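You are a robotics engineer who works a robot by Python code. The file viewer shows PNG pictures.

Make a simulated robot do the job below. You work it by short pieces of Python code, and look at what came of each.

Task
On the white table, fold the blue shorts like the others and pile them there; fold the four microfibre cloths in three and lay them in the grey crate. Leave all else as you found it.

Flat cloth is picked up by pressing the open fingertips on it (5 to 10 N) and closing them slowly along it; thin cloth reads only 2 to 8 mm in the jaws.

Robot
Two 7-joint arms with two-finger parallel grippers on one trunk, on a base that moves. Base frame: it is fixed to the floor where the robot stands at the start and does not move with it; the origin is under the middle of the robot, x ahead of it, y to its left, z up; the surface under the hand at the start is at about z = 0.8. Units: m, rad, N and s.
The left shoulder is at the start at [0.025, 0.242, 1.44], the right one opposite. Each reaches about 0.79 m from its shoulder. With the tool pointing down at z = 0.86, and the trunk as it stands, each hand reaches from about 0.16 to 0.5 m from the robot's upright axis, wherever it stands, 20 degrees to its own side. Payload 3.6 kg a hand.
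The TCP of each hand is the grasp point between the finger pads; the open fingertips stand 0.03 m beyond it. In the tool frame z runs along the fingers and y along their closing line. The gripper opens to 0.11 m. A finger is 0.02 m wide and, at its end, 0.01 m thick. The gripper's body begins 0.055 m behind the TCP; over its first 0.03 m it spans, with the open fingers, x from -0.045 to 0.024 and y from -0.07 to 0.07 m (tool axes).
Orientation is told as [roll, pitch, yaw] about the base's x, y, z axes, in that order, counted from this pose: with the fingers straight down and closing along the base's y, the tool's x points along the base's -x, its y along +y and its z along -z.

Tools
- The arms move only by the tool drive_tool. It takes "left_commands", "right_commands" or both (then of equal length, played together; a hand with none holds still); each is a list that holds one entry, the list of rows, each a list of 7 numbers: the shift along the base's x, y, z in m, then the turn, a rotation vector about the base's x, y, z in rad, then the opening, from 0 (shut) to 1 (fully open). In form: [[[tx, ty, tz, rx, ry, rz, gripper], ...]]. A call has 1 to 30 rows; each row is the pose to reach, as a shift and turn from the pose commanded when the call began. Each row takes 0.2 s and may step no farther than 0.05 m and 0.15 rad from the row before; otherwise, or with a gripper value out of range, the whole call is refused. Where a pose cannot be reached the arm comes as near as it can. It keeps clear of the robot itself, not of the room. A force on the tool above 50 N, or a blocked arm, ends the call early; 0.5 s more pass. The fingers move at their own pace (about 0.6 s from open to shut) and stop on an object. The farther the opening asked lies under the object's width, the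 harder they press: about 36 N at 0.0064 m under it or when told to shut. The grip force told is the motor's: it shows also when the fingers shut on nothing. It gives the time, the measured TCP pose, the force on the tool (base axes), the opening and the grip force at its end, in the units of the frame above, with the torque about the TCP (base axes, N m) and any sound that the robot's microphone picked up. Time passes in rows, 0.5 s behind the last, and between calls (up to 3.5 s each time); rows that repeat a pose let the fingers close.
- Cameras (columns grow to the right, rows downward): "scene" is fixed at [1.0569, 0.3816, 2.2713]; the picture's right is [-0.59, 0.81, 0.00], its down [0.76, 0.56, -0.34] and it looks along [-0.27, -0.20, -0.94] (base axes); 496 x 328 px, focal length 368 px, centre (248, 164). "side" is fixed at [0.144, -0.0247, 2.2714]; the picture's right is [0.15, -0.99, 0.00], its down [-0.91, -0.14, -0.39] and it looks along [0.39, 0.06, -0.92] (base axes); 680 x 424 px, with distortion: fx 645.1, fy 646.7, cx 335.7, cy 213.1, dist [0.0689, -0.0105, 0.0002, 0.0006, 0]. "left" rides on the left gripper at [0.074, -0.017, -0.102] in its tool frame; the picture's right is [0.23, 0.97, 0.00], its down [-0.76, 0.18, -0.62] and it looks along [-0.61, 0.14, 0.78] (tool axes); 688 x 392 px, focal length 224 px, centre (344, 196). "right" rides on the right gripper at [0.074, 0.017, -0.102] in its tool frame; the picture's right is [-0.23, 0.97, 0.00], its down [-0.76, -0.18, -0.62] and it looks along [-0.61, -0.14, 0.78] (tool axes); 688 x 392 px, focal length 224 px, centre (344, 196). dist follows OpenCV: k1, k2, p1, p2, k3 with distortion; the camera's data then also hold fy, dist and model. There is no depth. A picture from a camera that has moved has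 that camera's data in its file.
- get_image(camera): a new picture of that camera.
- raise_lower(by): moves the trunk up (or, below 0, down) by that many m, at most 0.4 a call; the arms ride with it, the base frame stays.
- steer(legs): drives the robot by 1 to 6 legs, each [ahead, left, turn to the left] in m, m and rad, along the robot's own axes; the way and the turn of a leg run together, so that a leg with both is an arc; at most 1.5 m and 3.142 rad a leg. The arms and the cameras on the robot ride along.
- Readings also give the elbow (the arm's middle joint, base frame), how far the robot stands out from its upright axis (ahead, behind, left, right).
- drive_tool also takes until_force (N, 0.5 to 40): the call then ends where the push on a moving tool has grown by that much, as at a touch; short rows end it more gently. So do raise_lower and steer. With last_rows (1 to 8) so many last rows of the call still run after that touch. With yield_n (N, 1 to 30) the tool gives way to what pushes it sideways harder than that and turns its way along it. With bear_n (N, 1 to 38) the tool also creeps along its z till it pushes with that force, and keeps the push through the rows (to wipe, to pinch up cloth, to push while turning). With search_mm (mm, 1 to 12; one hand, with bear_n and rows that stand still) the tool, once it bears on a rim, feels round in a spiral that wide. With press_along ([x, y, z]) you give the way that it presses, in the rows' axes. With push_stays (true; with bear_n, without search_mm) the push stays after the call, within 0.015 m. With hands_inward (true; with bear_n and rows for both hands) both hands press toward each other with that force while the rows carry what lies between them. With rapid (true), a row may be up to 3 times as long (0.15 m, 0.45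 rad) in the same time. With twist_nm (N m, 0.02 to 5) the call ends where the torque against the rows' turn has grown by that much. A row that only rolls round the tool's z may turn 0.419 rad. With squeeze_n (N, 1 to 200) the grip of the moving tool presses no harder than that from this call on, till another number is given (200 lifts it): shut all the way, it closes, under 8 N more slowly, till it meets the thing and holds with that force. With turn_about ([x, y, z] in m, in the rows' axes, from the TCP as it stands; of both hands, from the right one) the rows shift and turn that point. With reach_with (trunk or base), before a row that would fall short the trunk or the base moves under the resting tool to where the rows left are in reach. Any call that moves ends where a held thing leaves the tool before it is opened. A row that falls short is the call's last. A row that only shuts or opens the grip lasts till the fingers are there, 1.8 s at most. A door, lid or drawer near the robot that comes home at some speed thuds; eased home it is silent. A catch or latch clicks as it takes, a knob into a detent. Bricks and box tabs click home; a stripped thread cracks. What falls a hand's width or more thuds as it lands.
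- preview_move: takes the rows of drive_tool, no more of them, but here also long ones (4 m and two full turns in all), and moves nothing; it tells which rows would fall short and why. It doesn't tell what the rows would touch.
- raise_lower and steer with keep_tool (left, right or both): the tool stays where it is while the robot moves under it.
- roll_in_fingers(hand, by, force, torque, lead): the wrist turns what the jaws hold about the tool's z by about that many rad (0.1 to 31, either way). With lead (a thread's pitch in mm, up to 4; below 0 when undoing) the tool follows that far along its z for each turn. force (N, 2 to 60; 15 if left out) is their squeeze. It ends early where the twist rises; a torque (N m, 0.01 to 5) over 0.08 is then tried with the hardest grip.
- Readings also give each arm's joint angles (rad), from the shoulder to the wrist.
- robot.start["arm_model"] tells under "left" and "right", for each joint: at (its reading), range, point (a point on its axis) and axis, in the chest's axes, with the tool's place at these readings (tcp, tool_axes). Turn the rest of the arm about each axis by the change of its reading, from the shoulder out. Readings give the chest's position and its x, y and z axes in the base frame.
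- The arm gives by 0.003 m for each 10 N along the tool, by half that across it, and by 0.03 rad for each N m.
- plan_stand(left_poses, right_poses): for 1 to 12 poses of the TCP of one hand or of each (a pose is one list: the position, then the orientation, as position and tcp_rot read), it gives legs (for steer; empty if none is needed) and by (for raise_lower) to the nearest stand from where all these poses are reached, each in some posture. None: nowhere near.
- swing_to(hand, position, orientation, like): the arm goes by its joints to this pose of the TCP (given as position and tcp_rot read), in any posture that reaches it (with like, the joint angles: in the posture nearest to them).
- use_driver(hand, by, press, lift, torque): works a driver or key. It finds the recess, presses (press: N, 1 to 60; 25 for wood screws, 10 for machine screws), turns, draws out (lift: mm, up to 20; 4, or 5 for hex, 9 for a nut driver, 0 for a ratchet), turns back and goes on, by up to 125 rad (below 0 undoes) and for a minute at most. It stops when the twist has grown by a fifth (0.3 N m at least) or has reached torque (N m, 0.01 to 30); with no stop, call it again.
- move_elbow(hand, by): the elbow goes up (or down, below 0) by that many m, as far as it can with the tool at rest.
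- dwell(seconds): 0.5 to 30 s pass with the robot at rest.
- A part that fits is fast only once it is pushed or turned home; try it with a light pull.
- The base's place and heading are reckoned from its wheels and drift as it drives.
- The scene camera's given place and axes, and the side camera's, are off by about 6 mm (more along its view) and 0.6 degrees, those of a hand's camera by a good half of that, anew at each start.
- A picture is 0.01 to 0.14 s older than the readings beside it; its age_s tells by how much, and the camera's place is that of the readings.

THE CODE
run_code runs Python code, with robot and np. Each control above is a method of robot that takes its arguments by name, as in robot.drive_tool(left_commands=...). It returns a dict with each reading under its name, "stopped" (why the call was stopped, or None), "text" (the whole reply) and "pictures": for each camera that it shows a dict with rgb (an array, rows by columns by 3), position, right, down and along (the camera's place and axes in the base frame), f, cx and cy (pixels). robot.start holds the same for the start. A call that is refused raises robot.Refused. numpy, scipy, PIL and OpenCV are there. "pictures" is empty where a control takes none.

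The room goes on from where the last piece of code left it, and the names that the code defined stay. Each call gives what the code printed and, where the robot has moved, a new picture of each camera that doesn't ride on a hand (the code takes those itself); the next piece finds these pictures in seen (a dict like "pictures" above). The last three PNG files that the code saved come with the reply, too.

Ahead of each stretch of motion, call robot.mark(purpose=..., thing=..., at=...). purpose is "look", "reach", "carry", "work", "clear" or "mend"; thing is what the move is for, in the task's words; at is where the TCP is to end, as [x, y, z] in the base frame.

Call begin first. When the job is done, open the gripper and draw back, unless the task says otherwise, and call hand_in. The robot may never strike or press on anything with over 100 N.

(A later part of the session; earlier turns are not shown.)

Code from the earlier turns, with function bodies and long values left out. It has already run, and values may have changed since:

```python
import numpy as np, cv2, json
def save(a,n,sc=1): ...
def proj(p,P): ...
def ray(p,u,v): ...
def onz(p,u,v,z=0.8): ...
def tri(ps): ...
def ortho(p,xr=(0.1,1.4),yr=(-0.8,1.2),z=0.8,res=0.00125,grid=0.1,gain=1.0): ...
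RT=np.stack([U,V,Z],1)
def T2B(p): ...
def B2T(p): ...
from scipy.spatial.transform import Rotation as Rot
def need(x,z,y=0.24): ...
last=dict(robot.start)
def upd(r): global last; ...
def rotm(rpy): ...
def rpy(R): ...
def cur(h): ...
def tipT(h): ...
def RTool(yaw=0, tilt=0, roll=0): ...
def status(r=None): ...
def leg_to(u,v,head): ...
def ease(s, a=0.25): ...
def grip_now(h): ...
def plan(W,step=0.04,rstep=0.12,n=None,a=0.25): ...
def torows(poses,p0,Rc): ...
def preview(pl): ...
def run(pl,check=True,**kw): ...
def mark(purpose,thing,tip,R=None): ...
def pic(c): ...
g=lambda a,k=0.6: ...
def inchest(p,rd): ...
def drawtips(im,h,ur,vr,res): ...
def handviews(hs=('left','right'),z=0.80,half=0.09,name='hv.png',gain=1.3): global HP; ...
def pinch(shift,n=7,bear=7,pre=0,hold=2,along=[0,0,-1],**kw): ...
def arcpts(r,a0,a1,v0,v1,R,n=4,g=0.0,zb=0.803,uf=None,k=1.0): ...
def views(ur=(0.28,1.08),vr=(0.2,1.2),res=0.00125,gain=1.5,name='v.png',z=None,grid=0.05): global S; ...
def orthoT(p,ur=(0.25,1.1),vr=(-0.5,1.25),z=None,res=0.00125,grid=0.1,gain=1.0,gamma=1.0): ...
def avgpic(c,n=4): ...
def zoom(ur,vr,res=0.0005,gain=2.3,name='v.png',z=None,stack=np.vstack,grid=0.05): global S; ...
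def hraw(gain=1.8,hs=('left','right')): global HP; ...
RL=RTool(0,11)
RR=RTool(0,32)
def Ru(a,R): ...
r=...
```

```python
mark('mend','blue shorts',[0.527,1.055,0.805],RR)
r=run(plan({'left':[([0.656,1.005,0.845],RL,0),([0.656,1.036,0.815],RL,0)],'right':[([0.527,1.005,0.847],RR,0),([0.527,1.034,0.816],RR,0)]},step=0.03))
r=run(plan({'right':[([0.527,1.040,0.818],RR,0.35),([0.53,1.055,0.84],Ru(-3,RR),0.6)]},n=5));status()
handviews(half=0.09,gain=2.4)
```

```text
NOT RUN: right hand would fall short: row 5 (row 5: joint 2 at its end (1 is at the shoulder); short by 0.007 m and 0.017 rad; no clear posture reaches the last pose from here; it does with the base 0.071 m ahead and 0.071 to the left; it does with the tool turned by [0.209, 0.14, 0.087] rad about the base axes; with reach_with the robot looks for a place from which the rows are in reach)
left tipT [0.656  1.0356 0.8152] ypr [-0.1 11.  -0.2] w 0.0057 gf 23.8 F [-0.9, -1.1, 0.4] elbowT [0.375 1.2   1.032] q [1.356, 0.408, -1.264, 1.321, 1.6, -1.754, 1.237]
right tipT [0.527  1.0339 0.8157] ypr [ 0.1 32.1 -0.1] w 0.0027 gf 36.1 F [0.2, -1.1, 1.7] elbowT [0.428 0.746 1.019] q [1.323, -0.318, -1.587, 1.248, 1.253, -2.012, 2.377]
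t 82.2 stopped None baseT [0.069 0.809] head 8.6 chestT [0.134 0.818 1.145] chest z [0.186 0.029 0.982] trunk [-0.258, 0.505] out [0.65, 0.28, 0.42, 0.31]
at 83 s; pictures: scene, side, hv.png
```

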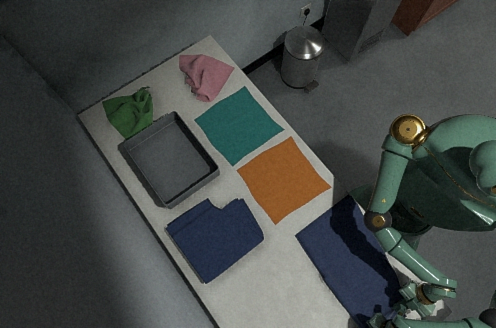

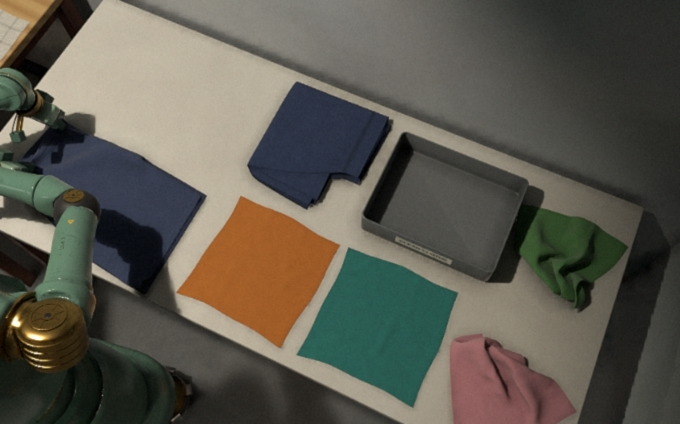

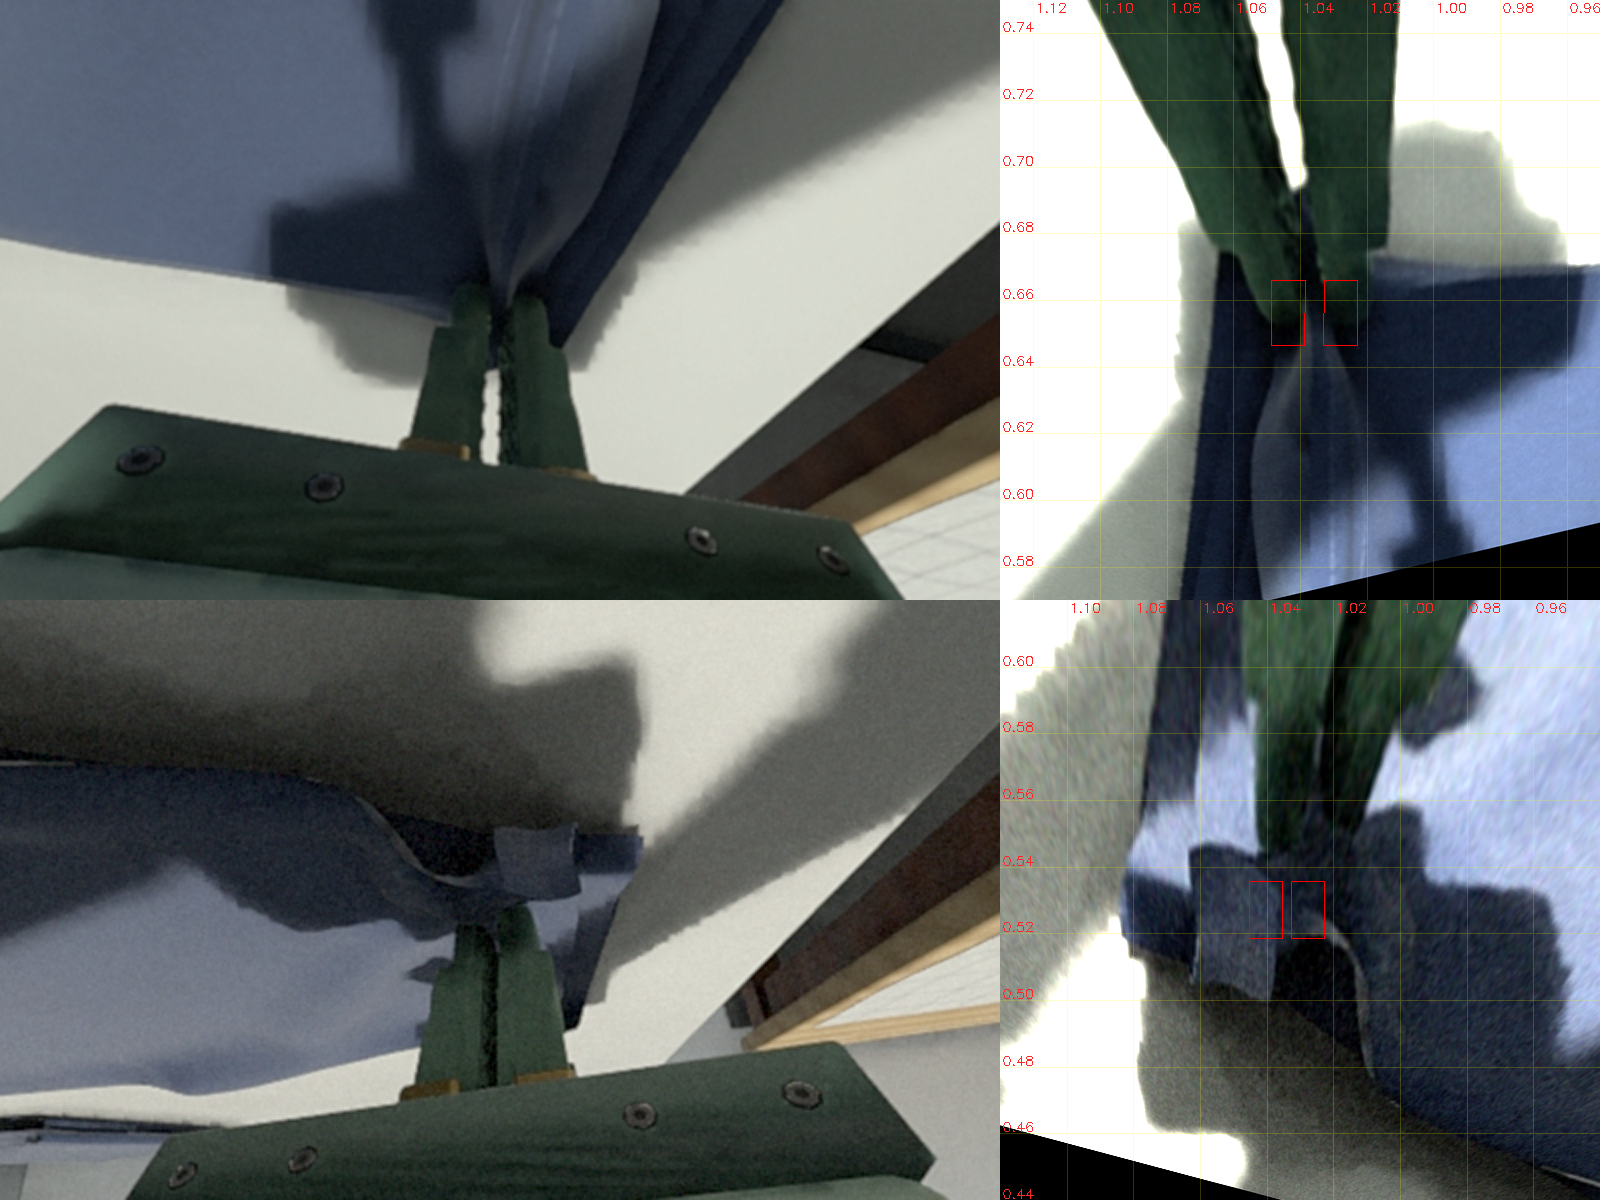

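```python
RR3=RTool(8,30,-3)
pl_=plan({'right':[([0.528,1.041,0.820],RTool(4,31,-1),0.35),([0.535,1.051,0.824],RR3,0.58)]},n=4)
r=run(pl_);status()
handviews(hs=('right',),half=0.09,gain=2.4)
```

```text
left tipT [0.656  1.0354 0.8152] ypr [-0.1 11.  -0.1] w 0.0057 gf 24.6 F [-0.5, -1.0, 0.5] elbowT [0.375 1.2   1.032] q [1.356, 0.408, -1.264, 1.321, 1.6, -1.756, 1.239]
right tipT [0.5351 1.0511 0.8238] ypr [ 7.8 29.7 -2.9] w 0.0636 gf 0.1 F [0.0, 0.2, 0.1] elbowT [0.425 0.758 1.03 ] q [1.353, -0.363, -1.555, 1.147, 1.267, -1.937, 2.168]
t 84.0 stopped None baseT [0.069 0.809] head 8.6 chestT [0.134 0.818 1.144] chest z [0.186 0.029 0.982] trunk [-0.258, 0.505] out [0.65, 0.28, 0.42, 0.31]
at 84 s; pictures: scene, side, hv.png
```

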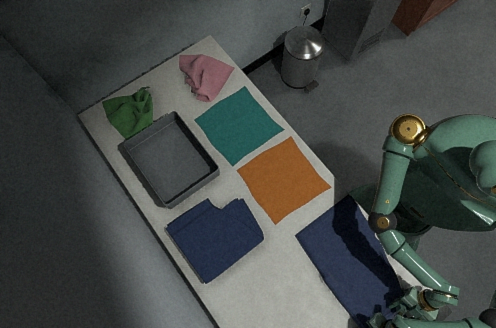

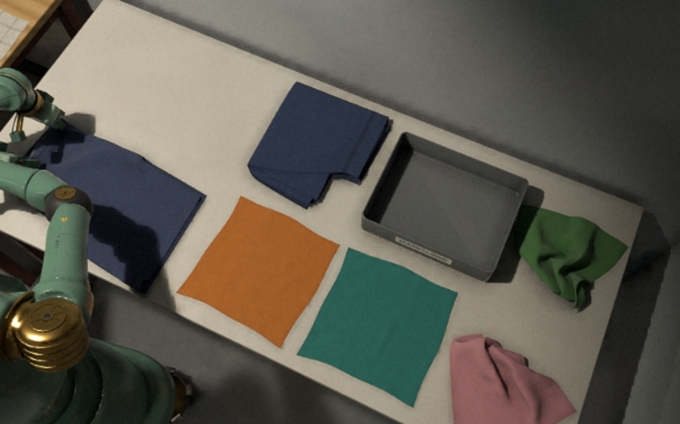

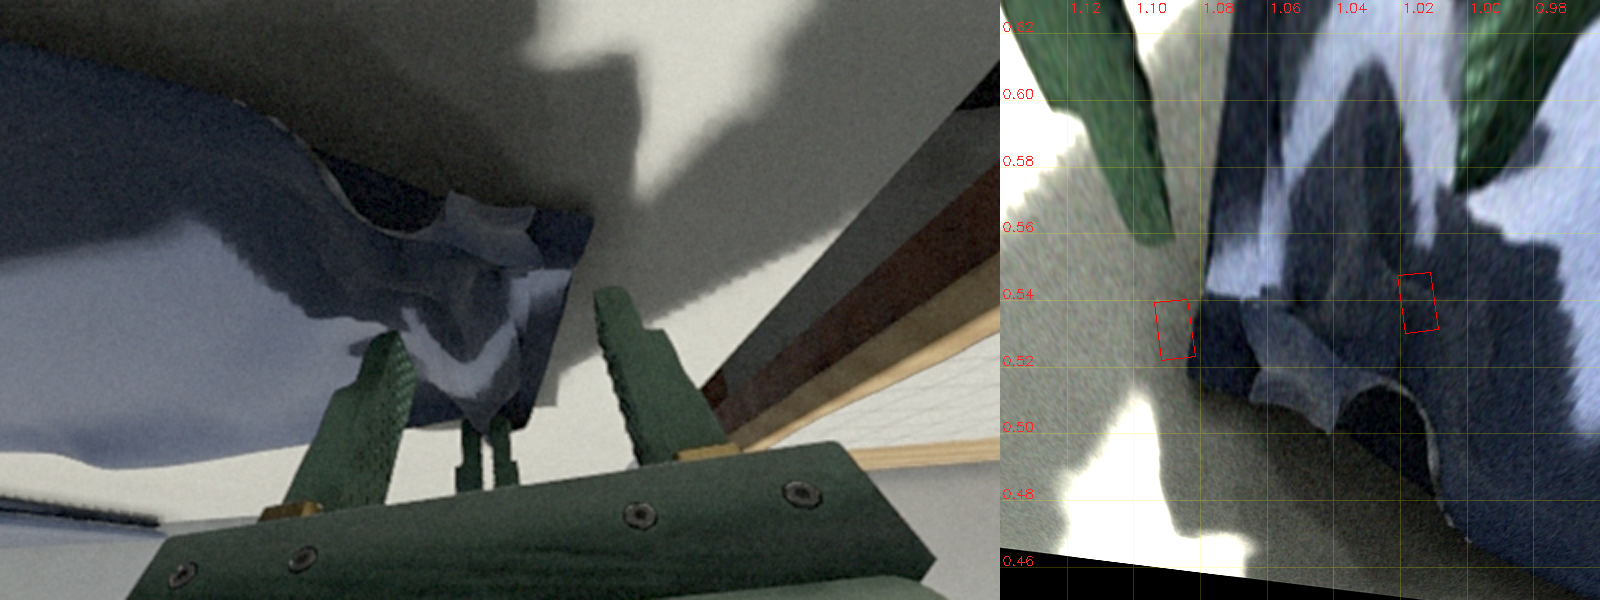

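```python
RR3=RTool(5,30,-2.5)
r=run(plan({'right':[([0.539,1.042,0.813],RR3,0.5)]},n=3))
r=upd(robot.drive_tool(right_commands=[[[0,0,0,0,0,0,0.5]]*5],bear_n=9,press_along=[0,0,-1]));status();print(last['right_wrist_torque'])
handviews(hs=('right',),half=0.09,gain=2.4,name='a.png')
r=pinch({'right':[0.001,-0.019,0]},n=8,bear=9,hold=4);status();print([l for l in r['text'].split('\n') if 'reach' in l])
handviews(half=0.09,gain=2.4)
```

```text
left tipT [0.6557 1.0354 0.8153] ypr [ 0.  11.  -0.1] w 0.0057 gf 24.4 F [-0.4, -1.1, 0.4] elbowT [0.375 1.199 1.032] q [1.356, 0.408, -1.264, 1.321, 1.599, -1.754, 1.239]
right tipT [0.5392 1.042  0.8048] ypr [ 5.1 30.3 -2.4] w 0.0546 gf 0.1 F [-0.1, -1.2, 8.9] elbowT [0.423 0.753 1.02 ] q [1.319, -0.346, -1.58, 1.138, 1.22, -1.908, 2.196]
t 86.1 stopped None baseT [0.069 0.809] head 8.6 chestT [0.134 0.818 1.145] chest z [0.186 0.029 0.982] trunk [-0.258, 0.505] out [0.65, 0.28, 0.42, 0.31]
[0.13, -0.07, 0.0]
left tipT [0.6557 1.0356 0.8154] ypr [ 0.  11.  -0.1] w 0.0057 gf 24.4 F [-0.7, -0.7, 0.3] elbowT [0.375 1.2   1.032] q [1.356, 0.408, -1.264, 1.321, 1.6, -1.756, 1.241]
right tipT [0.5393 1.0246 0.8047] ypr [ 5.3 30.3 -2.5] w 0.009 gf 35.9 F [0.3, 1.9, 10.3] elbowT [0.433 0.735 1.015] q [1.314, -0.279, -1.576, 1.241, 1.236, -1.951, 2.236]
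t 88.7 stopped None baseT [0.069 0.809] head 8.6 chestT [0.134 0.818 1.145] chest z [0.186 0.029 0.982] trunk [-0.258, 0.505] out [0.64, 0.28, 0.42, 0.31]
[]
at 89 s; pictures: scene, side, a.png, hv.png
```

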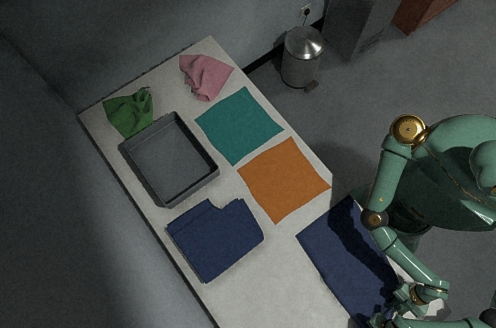

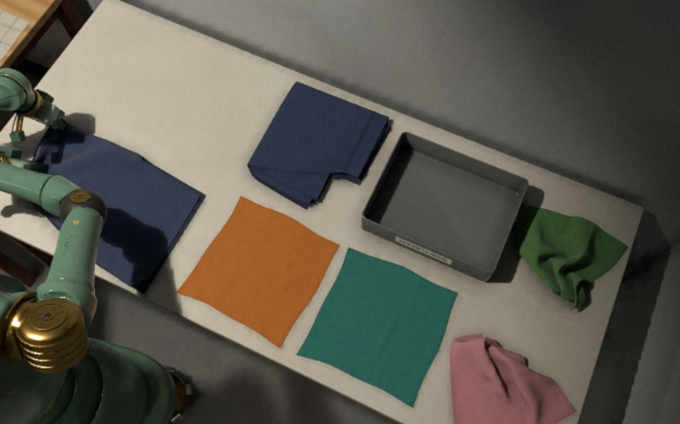

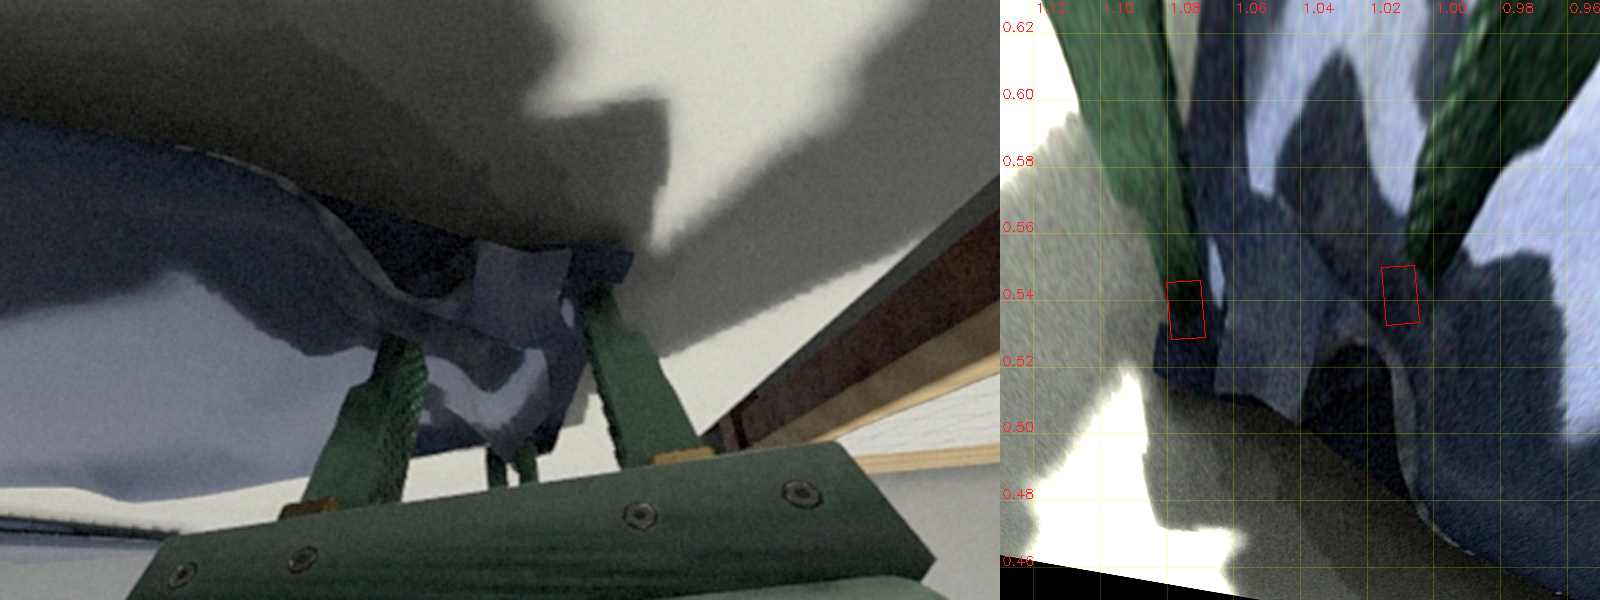

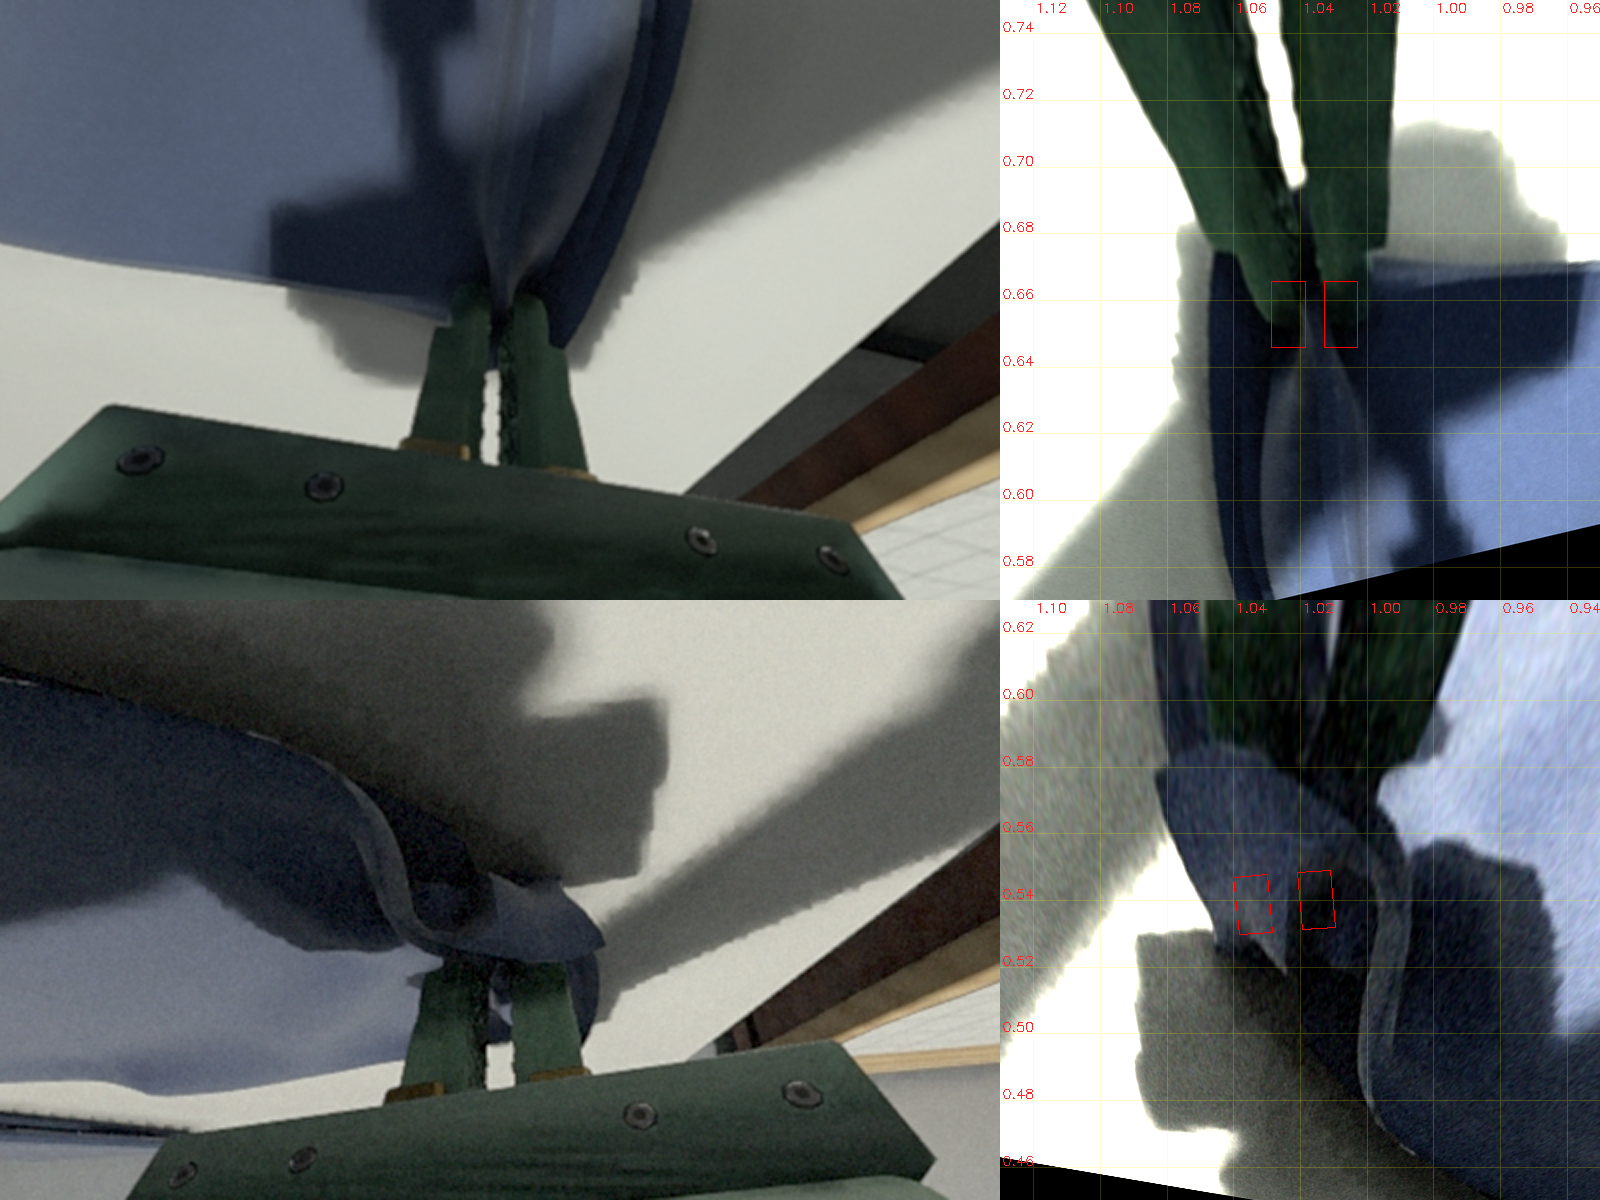

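```python
mark('work','blue shorts',[0.539,0.585,0.82],RR)
r=run(plan({'left':[([0.656,1.028,0.83],RL,0),([0.657,0.955,0.895],RL,0)],'right':[([0.539,1.019,0.827],RR3,0),([0.537,0.948,0.897],RTool(2,30),0)]},step=0.025));status()
hraw()
```

```text
left tipT [0.6569 0.9553 0.8939] ypr [-0.3 10.8 -0. ] w 0.0054 gf 24.8 F [-1.9, 0.4, -0.2] elbowT [0.408 1.155 1.077] q [1.525, 0.248, -1.297, 1.318, 1.782, -1.943, 1.48]
right tipT [0.5384 0.9461 0.8928] ypr [ 2.  29.9 -0.2] w 0.0087 gf 35.4 F [2.1, -0.1, -0.7] elbowT [0.48  0.661 1.049] q [1.45, -0.012, -1.463, 1.723, 1.6, -2.307, 2.553]
t 90.4 stopped None baseT [0.069 0.809] head 8.6 chestT [0.135 0.818 1.145] chest z [0.186 0.029 0.982] trunk [-0.258, 0.505] out [0.63, 0.28, 0.37, 0.3]
at 90 s; pictures: scene, side, hands.png
```

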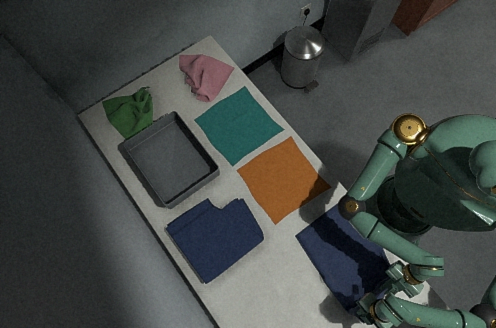

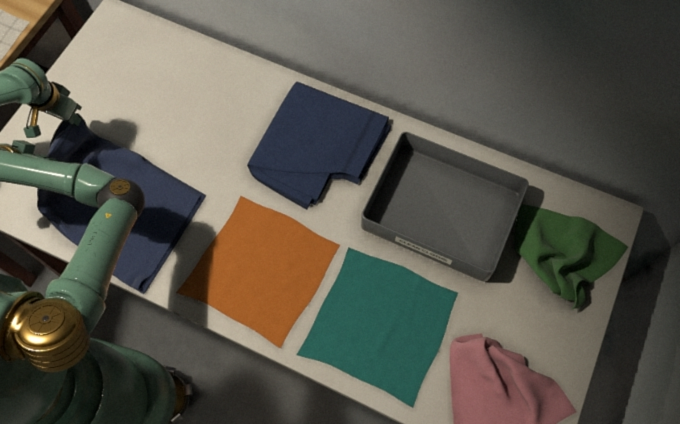

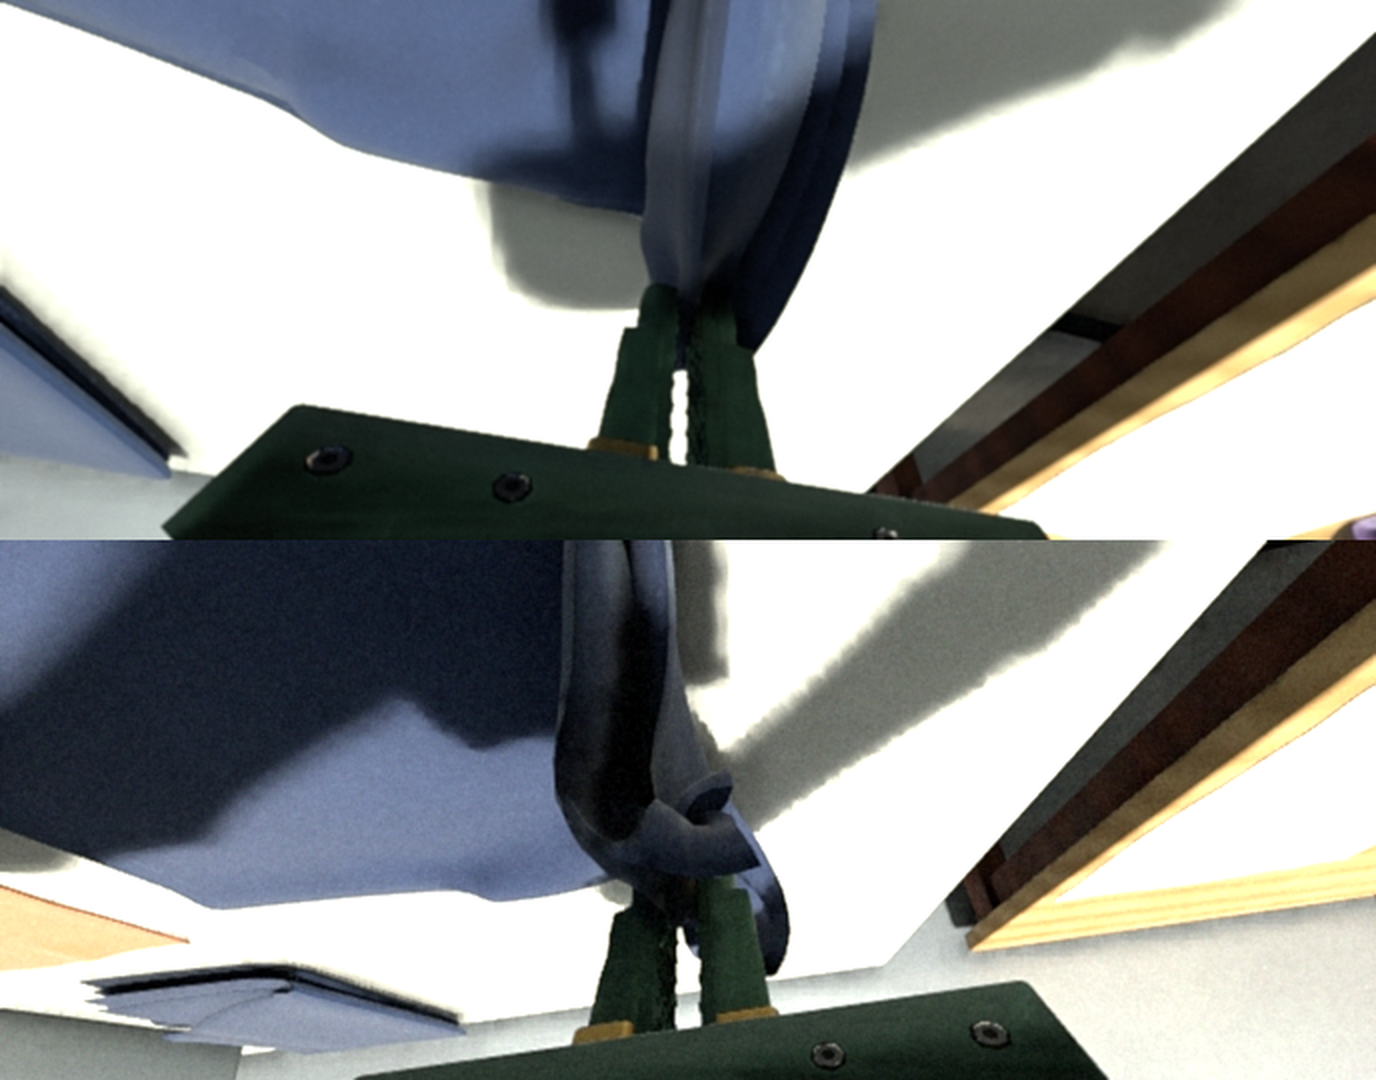

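```python
from scipy.optimize import least_squares
AM=robot.start['arm_model']
def rod(a,t):
    K=np.array([[0,-a[2],a[1]],[a[2],0,-a[0]],[-a[1],a[0],0]]);return np.eye(3)+np.sin(t)*K+(1-np.cos(t))*K@K
AMn={h:dict(at=np.array(m['at']),rg=np.array(m['range']),pt=np.array(m['point']),ax=np.array(m['axis'])/np.linalg.norm(m['axis'],axis=1)[:,None],tcp=np.array(m['tcp']),R=np.array(m['tool_axes']).T) for h,m in AM.items()}
def fk(h,q):
    m=AMn[h];R=np.eye(3);t=np.zeros(3);pts=[];axs=[]
    for i in range(7):
        p=R@m['pt'][i]+t;a=R@m['ax'][i];pts.append(p);axs.append(a)
        Q=rod(a,q[i]-m['at'][i]);R=Q@R;t=Q@(t-p)+p
    return R@m['tcp']+t,R@m['R'],np.array(pts),np.array(axs)
def chest(u,v,head,fw=0.068,z=1.145,pit=10.7):
    A=RT@Rot.from_euler('ZY',[head,pit],degrees=True).as_matrix()
    return T2B([u+fw*np.cos(np.radians(head)),v+fw*np.sin(np.radians(head)),z]),A
def ik(h,ch,tip,R,q0,marg=0.06):
    C,A=ch;p=A.T@(T2B(tip)-0.03*R[:,2]-C);Rc=A.T@R;m=AMn[h]
    lo=m['rg'][:,0]+marg;hi=m['rg'][:,1]-marg;lo[3]=0.45;q=np.clip(np.array(q0,float),lo,hi)
    for it in range(60):
        pp,RR_,pts,axs=fk(h,q);e=np.r_[p-pp,0.2*Rot.from_matrix(Rc@RR_.T).as_rotvec()]
        if np.linalg.norm(e)<3e-4:break
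        J=np.vstack([np.cross(axs,pp-pts).T,0.2*axs.T]);w=np.ones(7)
        for _ in range(3):
            Jw=J*w;dq=w*(Jw.T@np.linalg.solve(Jw@Jw.T+2e-4*np.eye(6),e))
            bad=((q<=lo+1e-6)&(dq<0))|((q>=hi-1e-6)&(dq>0))
            if not bad.any():break
            w[bad]=0
        q=np.clip(q+dq*min(1,0.3/max(1e-9,np.abs(dq).max())),lo,hi)
    return q,np.linalg.norm(e),B2T(C+A@pts[3])
def test(ch,W,verbose=False):
    worst=0
    for h,w in W.items():
        q=last[h+'_joint angles']
        for tip,R,*_ in w:
            q,e,el=ik(h,ch,tip,R,q);worst=max(worst,e)
            if verbose:print(h,np.round(tip,3),'err %.3f'%e,q.round(2),el.round(2))
    return worst
ch=(np.array(last['chest position']),np.array(last['chest axes']).T)
for h in('left','right'):
    pp,RR_,_,_=fk(h,last[h+'_joint angles']);print(ch[0]+ch[1]@pp-cur(h)[0])
for rl in(20,30):
  W={'left':[([0.657,0.80,1.03],Ru(10,RTool(0,14))),([0.657,0.70,0.93],Ru(rl*.7,RTool(0,14))),([0.657,0.59,0.82],Ru(rl,RTool(0,14))),([0.657,0.53,0.81],Ru(rl,RTool(0,14)))],
     'right':[([0.541,0.795,1.03],Ru(10,RTool(0,33))),([0.541,0.695,0.93],Ru(rl*.7,RTool(0,33))),([0.541,0.585,0.82],Ru(rl,RTool(0,33))),([0.541,0.525,0.81],Ru(rl,RTool(0,33)))]}
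  for u in(0.08,0.12):
    for hd in(9,0,-10):
        print(rl,u,hd,[(v,round(test(chest(u,v,hd),W),3)) for v in(0.5,0.55,0.6,0.65,0.7)])
```

```text
[-3.03181073e-05  1.02469370e-03  4.03580421e-04]
[-0.00041445  0.00033448  0.00071954]
20 0.08 9 [(0.5, np.float64(0.036)), (0.55, np.float64(0.031)), (0.6, np.float64(0.075)), (0.65, np.float64(0.115)), (0.7, np.float64(0.168))]
20 0.08 0 [(0.5, np.float64(0.103)), (0.55, np.float64(0.041)), (0.6, np.float64(0.012)), (0.65, np.float64(0.049)), (0.7, np.float64(0.097))]
20 0.08 -10 [(0.5, np.float64(0.158)), (0.55, np.float64(0.094)), (0.6, np.float64(0.04)), (0.65, np.float64(0.0)), (0.7, np.float64(0.063))]
20 0.12 9 [(0.5, np.float64(0.035)), (0.55, np.float64(0.008)), (0.6, np.float64(0.063)), (0.65, np.float64(0.103)), (0.7, np.float64(0.163))]
20 0.12 0 [(0.5, np.float64(0.081)), (0.55, np.float64(0.038)), (0.6, np.float64(0.0)), (0.65, np.float64(0.044)), (0.7, np.float64(0.089))]
20 0.12 -10 [(0.5, np.float64(0.17)), (0.55, np.float64(0.106)), (0.6, np.float64(0.044)), (0.65, np.float64(0.0)), (0.7, np.float64(0.018))]
30 0.08 9 [(0.5, np.float64(0.036)), (0.55, np.float64(0.056)), (0.6, np.float64(0.1)), (0.65, np.float64(0.13)), (0.7, np.float64(0.198))]
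30 0.08 0 [(0.5, np.float64(0.103)), (0.55, np.float64(0.041)), (0.6, np.float64(0.098)), (0.65, np.float64(0.084)), (0.7, np.float64(0.12))]
30 0.08 -10 [(0.5, np.float64(0.158)), (0.55, np.float64(0.094)), (0.6, np.float64(0.04)), (0.65, np.float64(0.021)), (0.7, np.float64(0.059))]
30 0.12 9 [(0.5, np.float64(0.035)), (0.55, np.float64(0.045)), (0.6, np.float64(0.096)), (0.65, np.float64(0.142)), (0.7, np.float64(0.195))]
30 0.12 0 [(0.5, np.float64(0.081)), (0.55, np.float64(0.038)), (0.6, np.float64(0.028)), (0.65, np.float64(0.07)), (0.7, np.float64(0.119))]
30 0.12 -10 [(0.5, np.float64(0.17)), (0.55, np.float64(0.106)), (0.6, np.float64(0.044)), (0.65, np.float64(0.008)), (0.7, np.float64(0.047))]
at 90 s; pictures: none, as the robot has not moved
```

```python
RL=RTool(0,14);RR=RTool(0,33)
r=run(plan({'left':[([0.655,0.805,1.028],Ru(8,RL),0)],'right':[([0.540,0.797,1.025],Ru(8,RR),0)]},step=0.032));status()
if r:
    r=upd(robot.steer(legs=[leg_to(0.11,0.65,-10)],keep_tool='both'));status()
    zoom((0.30,0.85),(0.42,1.1),res=0.0007);hraw()
```

```text
left tipT [0.6551 0.804  1.0282] ypr [-2.  14.1  8.5] w 0.0054 gf 23.8 F [-0.9, -0.2, -0.6] elbowT [0.419 0.992 1.181] q [1.878, -0.279, -1.358, 0.85, 2.012, -2.182, 1.677]
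right tipT [0.5393 0.7967 1.0251] ypr [-5.1 32.3  9.7] w 0.0087 gf 34.8 F [0.3, -0.1, -0.7] elbowT [0.493 0.499 1.138] q [1.723, 0.51, -1.271, 2.281, 1.993, -2.34, 2.69]
t 92.5 stopped None baseT [0.069 0.809] head 8.6 chestT [0.135 0.818 1.144] chest z [0.187 0.029 0.982] trunk [-0.258, 0.505] out [0.6, 0.28, 0.31, 0.44]
left tipT [0.6558 0.8033 1.0284] ypr [-1.8 14.   8.4] w 0.0054 gf 23.6 F [-0.6, -0.3, -0.3] elbowT [0.498 1.037 1.183] q [1.92, 0.824, -1.45, 1.929, 2.304, -2.285, 2.056]
right tipT [0.5398 0.7954 1.0251] ypr [-5.3 32.6  9.8] w 0.0087 gf 35.1 F [0.4, -0.1, -1.0] elbowT [0.452 0.492 1.129] q [1.688, -0.4, -1.314, 1.578, 1.716, -2.272, 2.492]
t 97.0 stopped None baseT [0.109 0.643] head -9.7 chestT [0.177 0.635 1.145] chest z [ 0.185 -0.031  0.982] trunk [-0.258, 0.505] out [0.54, 0.32, 0.52, 0.31]
at 97 s; pictures: scene, side, v.png, hands.png
```

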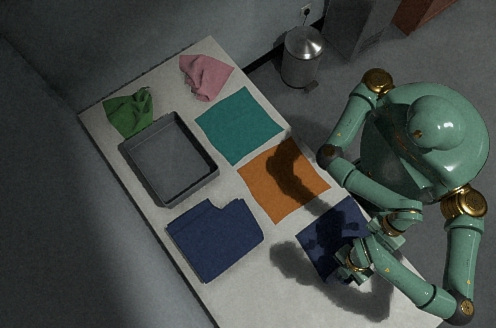

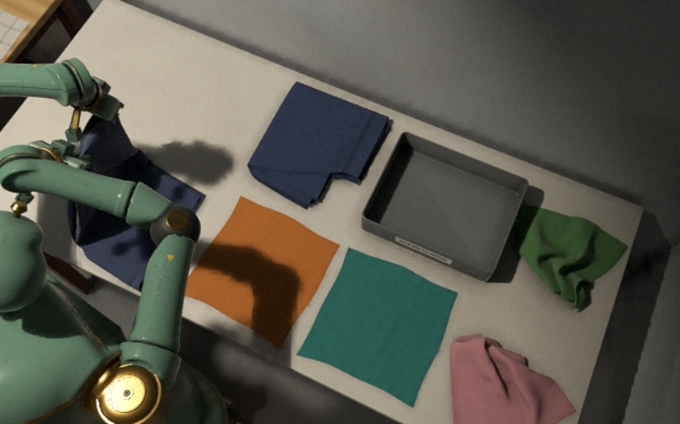

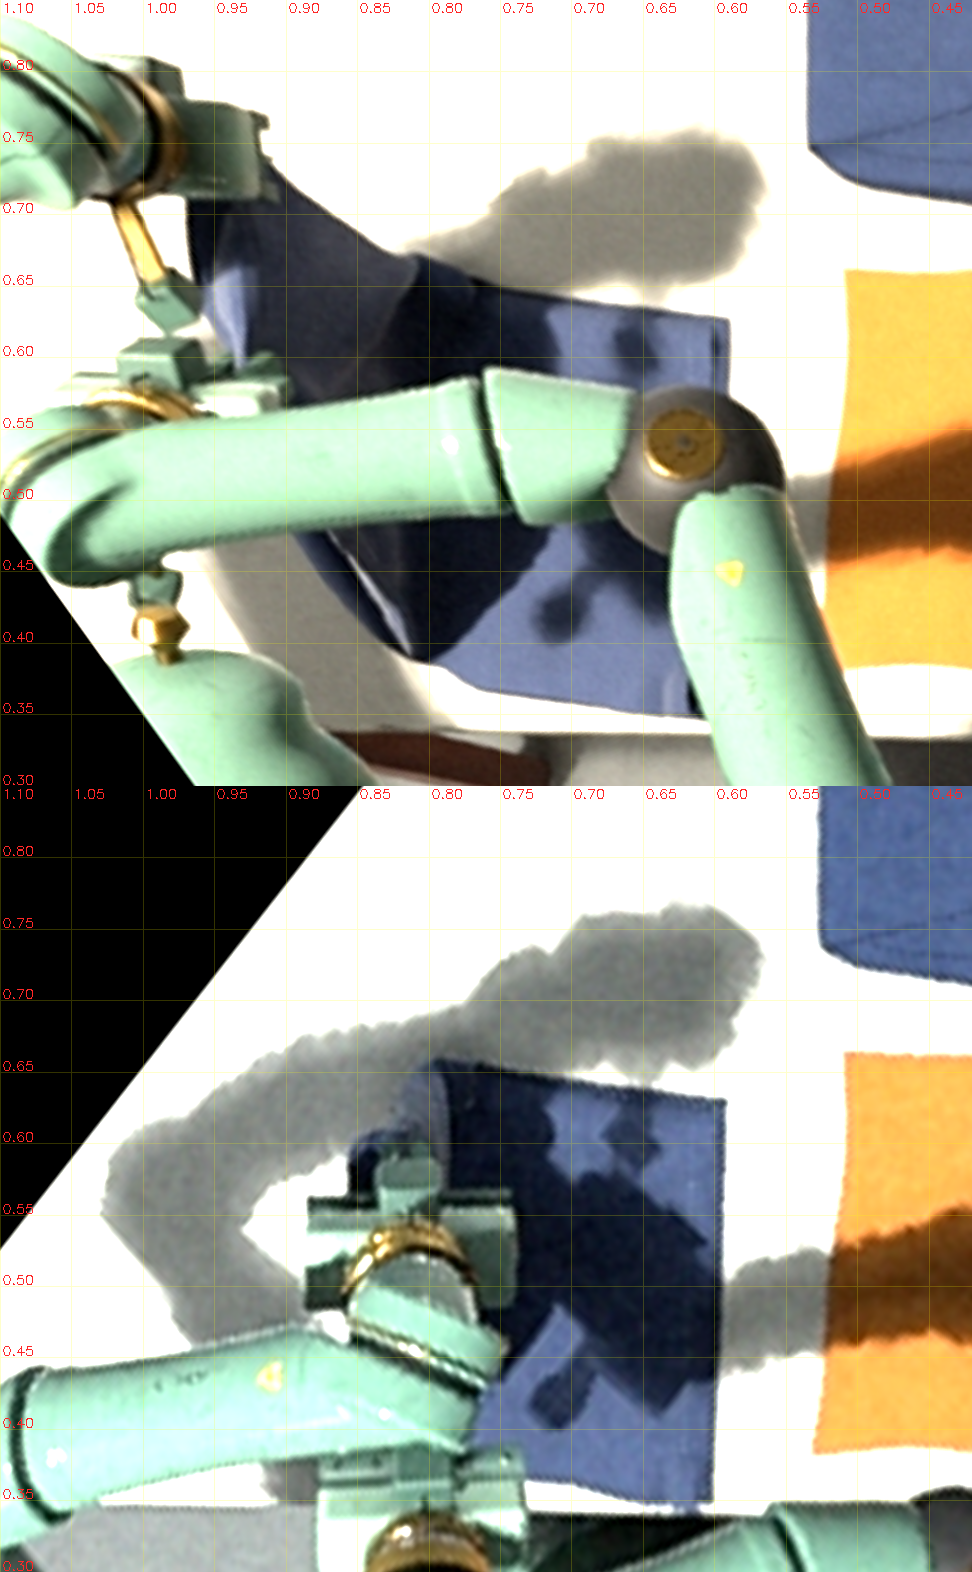

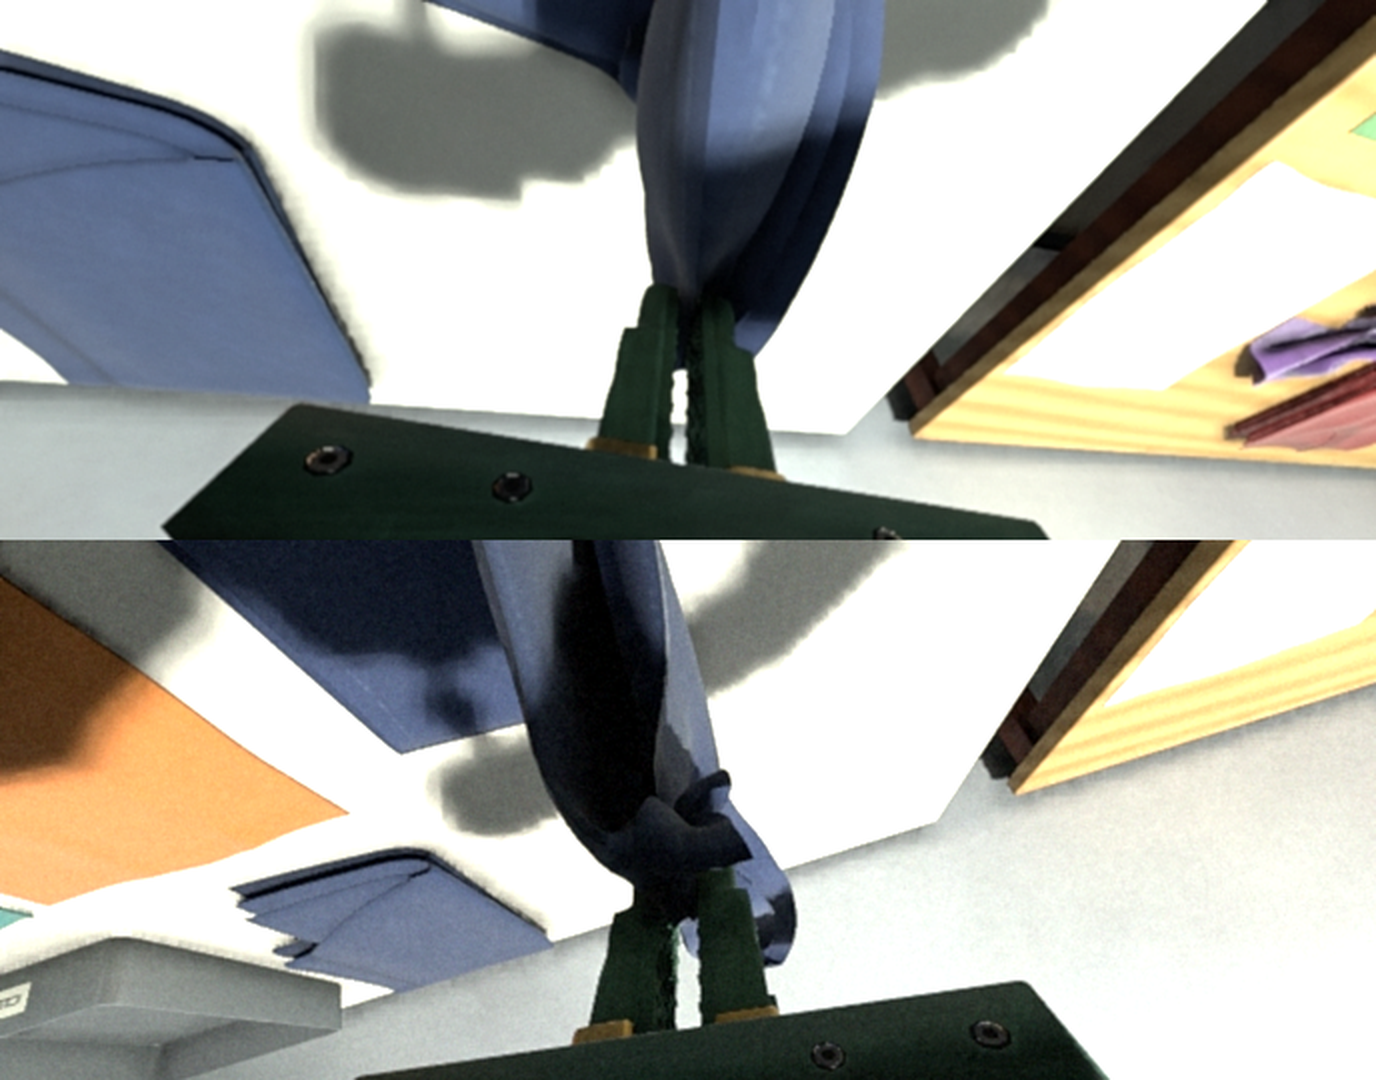

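```python
r=run(plan({'left':[([0.655,0.70,0.925],Ru(16,RL),0),([0.655,0.602,0.826],Ru(22,RL),0)],'right':[([0.540,0.693,0.923],Ru(16,RR),0),([0.540,0.595,0.828],Ru(22,RR),0)]},step=0.028));status()
zoom((0.30,0.75),(0.42,0.95),res=0.0006,stack=np.hstack);hraw()
```

```text
left tipT [0.6546 0.6017 0.8259] ypr [-5.3 12.9 22.3] w 0.0054 gf 24.0 F [-0.1, -0.8, 0.6] elbowT [0.534 0.8   1.076] q [1.555, 0.033, -1.676, 1.274, 1.866, -2.168, 2.142]
right tipT [0.5396 0.5955 0.8282] ypr [-13.5  30.3  25.7] w 0.0084 gf 35.4 F [0.6, 1.4, -0.6] elbowT [0.373 0.241 0.976] q [1.145, 0.461, -1.497, 2.183, 0.902, -1.574, 2.103]
t 100.0 stopped None baseT [0.109 0.643] head -9.7 chestT [0.176 0.634 1.146] chest z [ 0.184 -0.031  0.982] trunk [-0.258, 0.505] out [0.57, 0.32, 0.3, 0.41]
at 100 s; pictures: scene, side, v.png, hands.png
```

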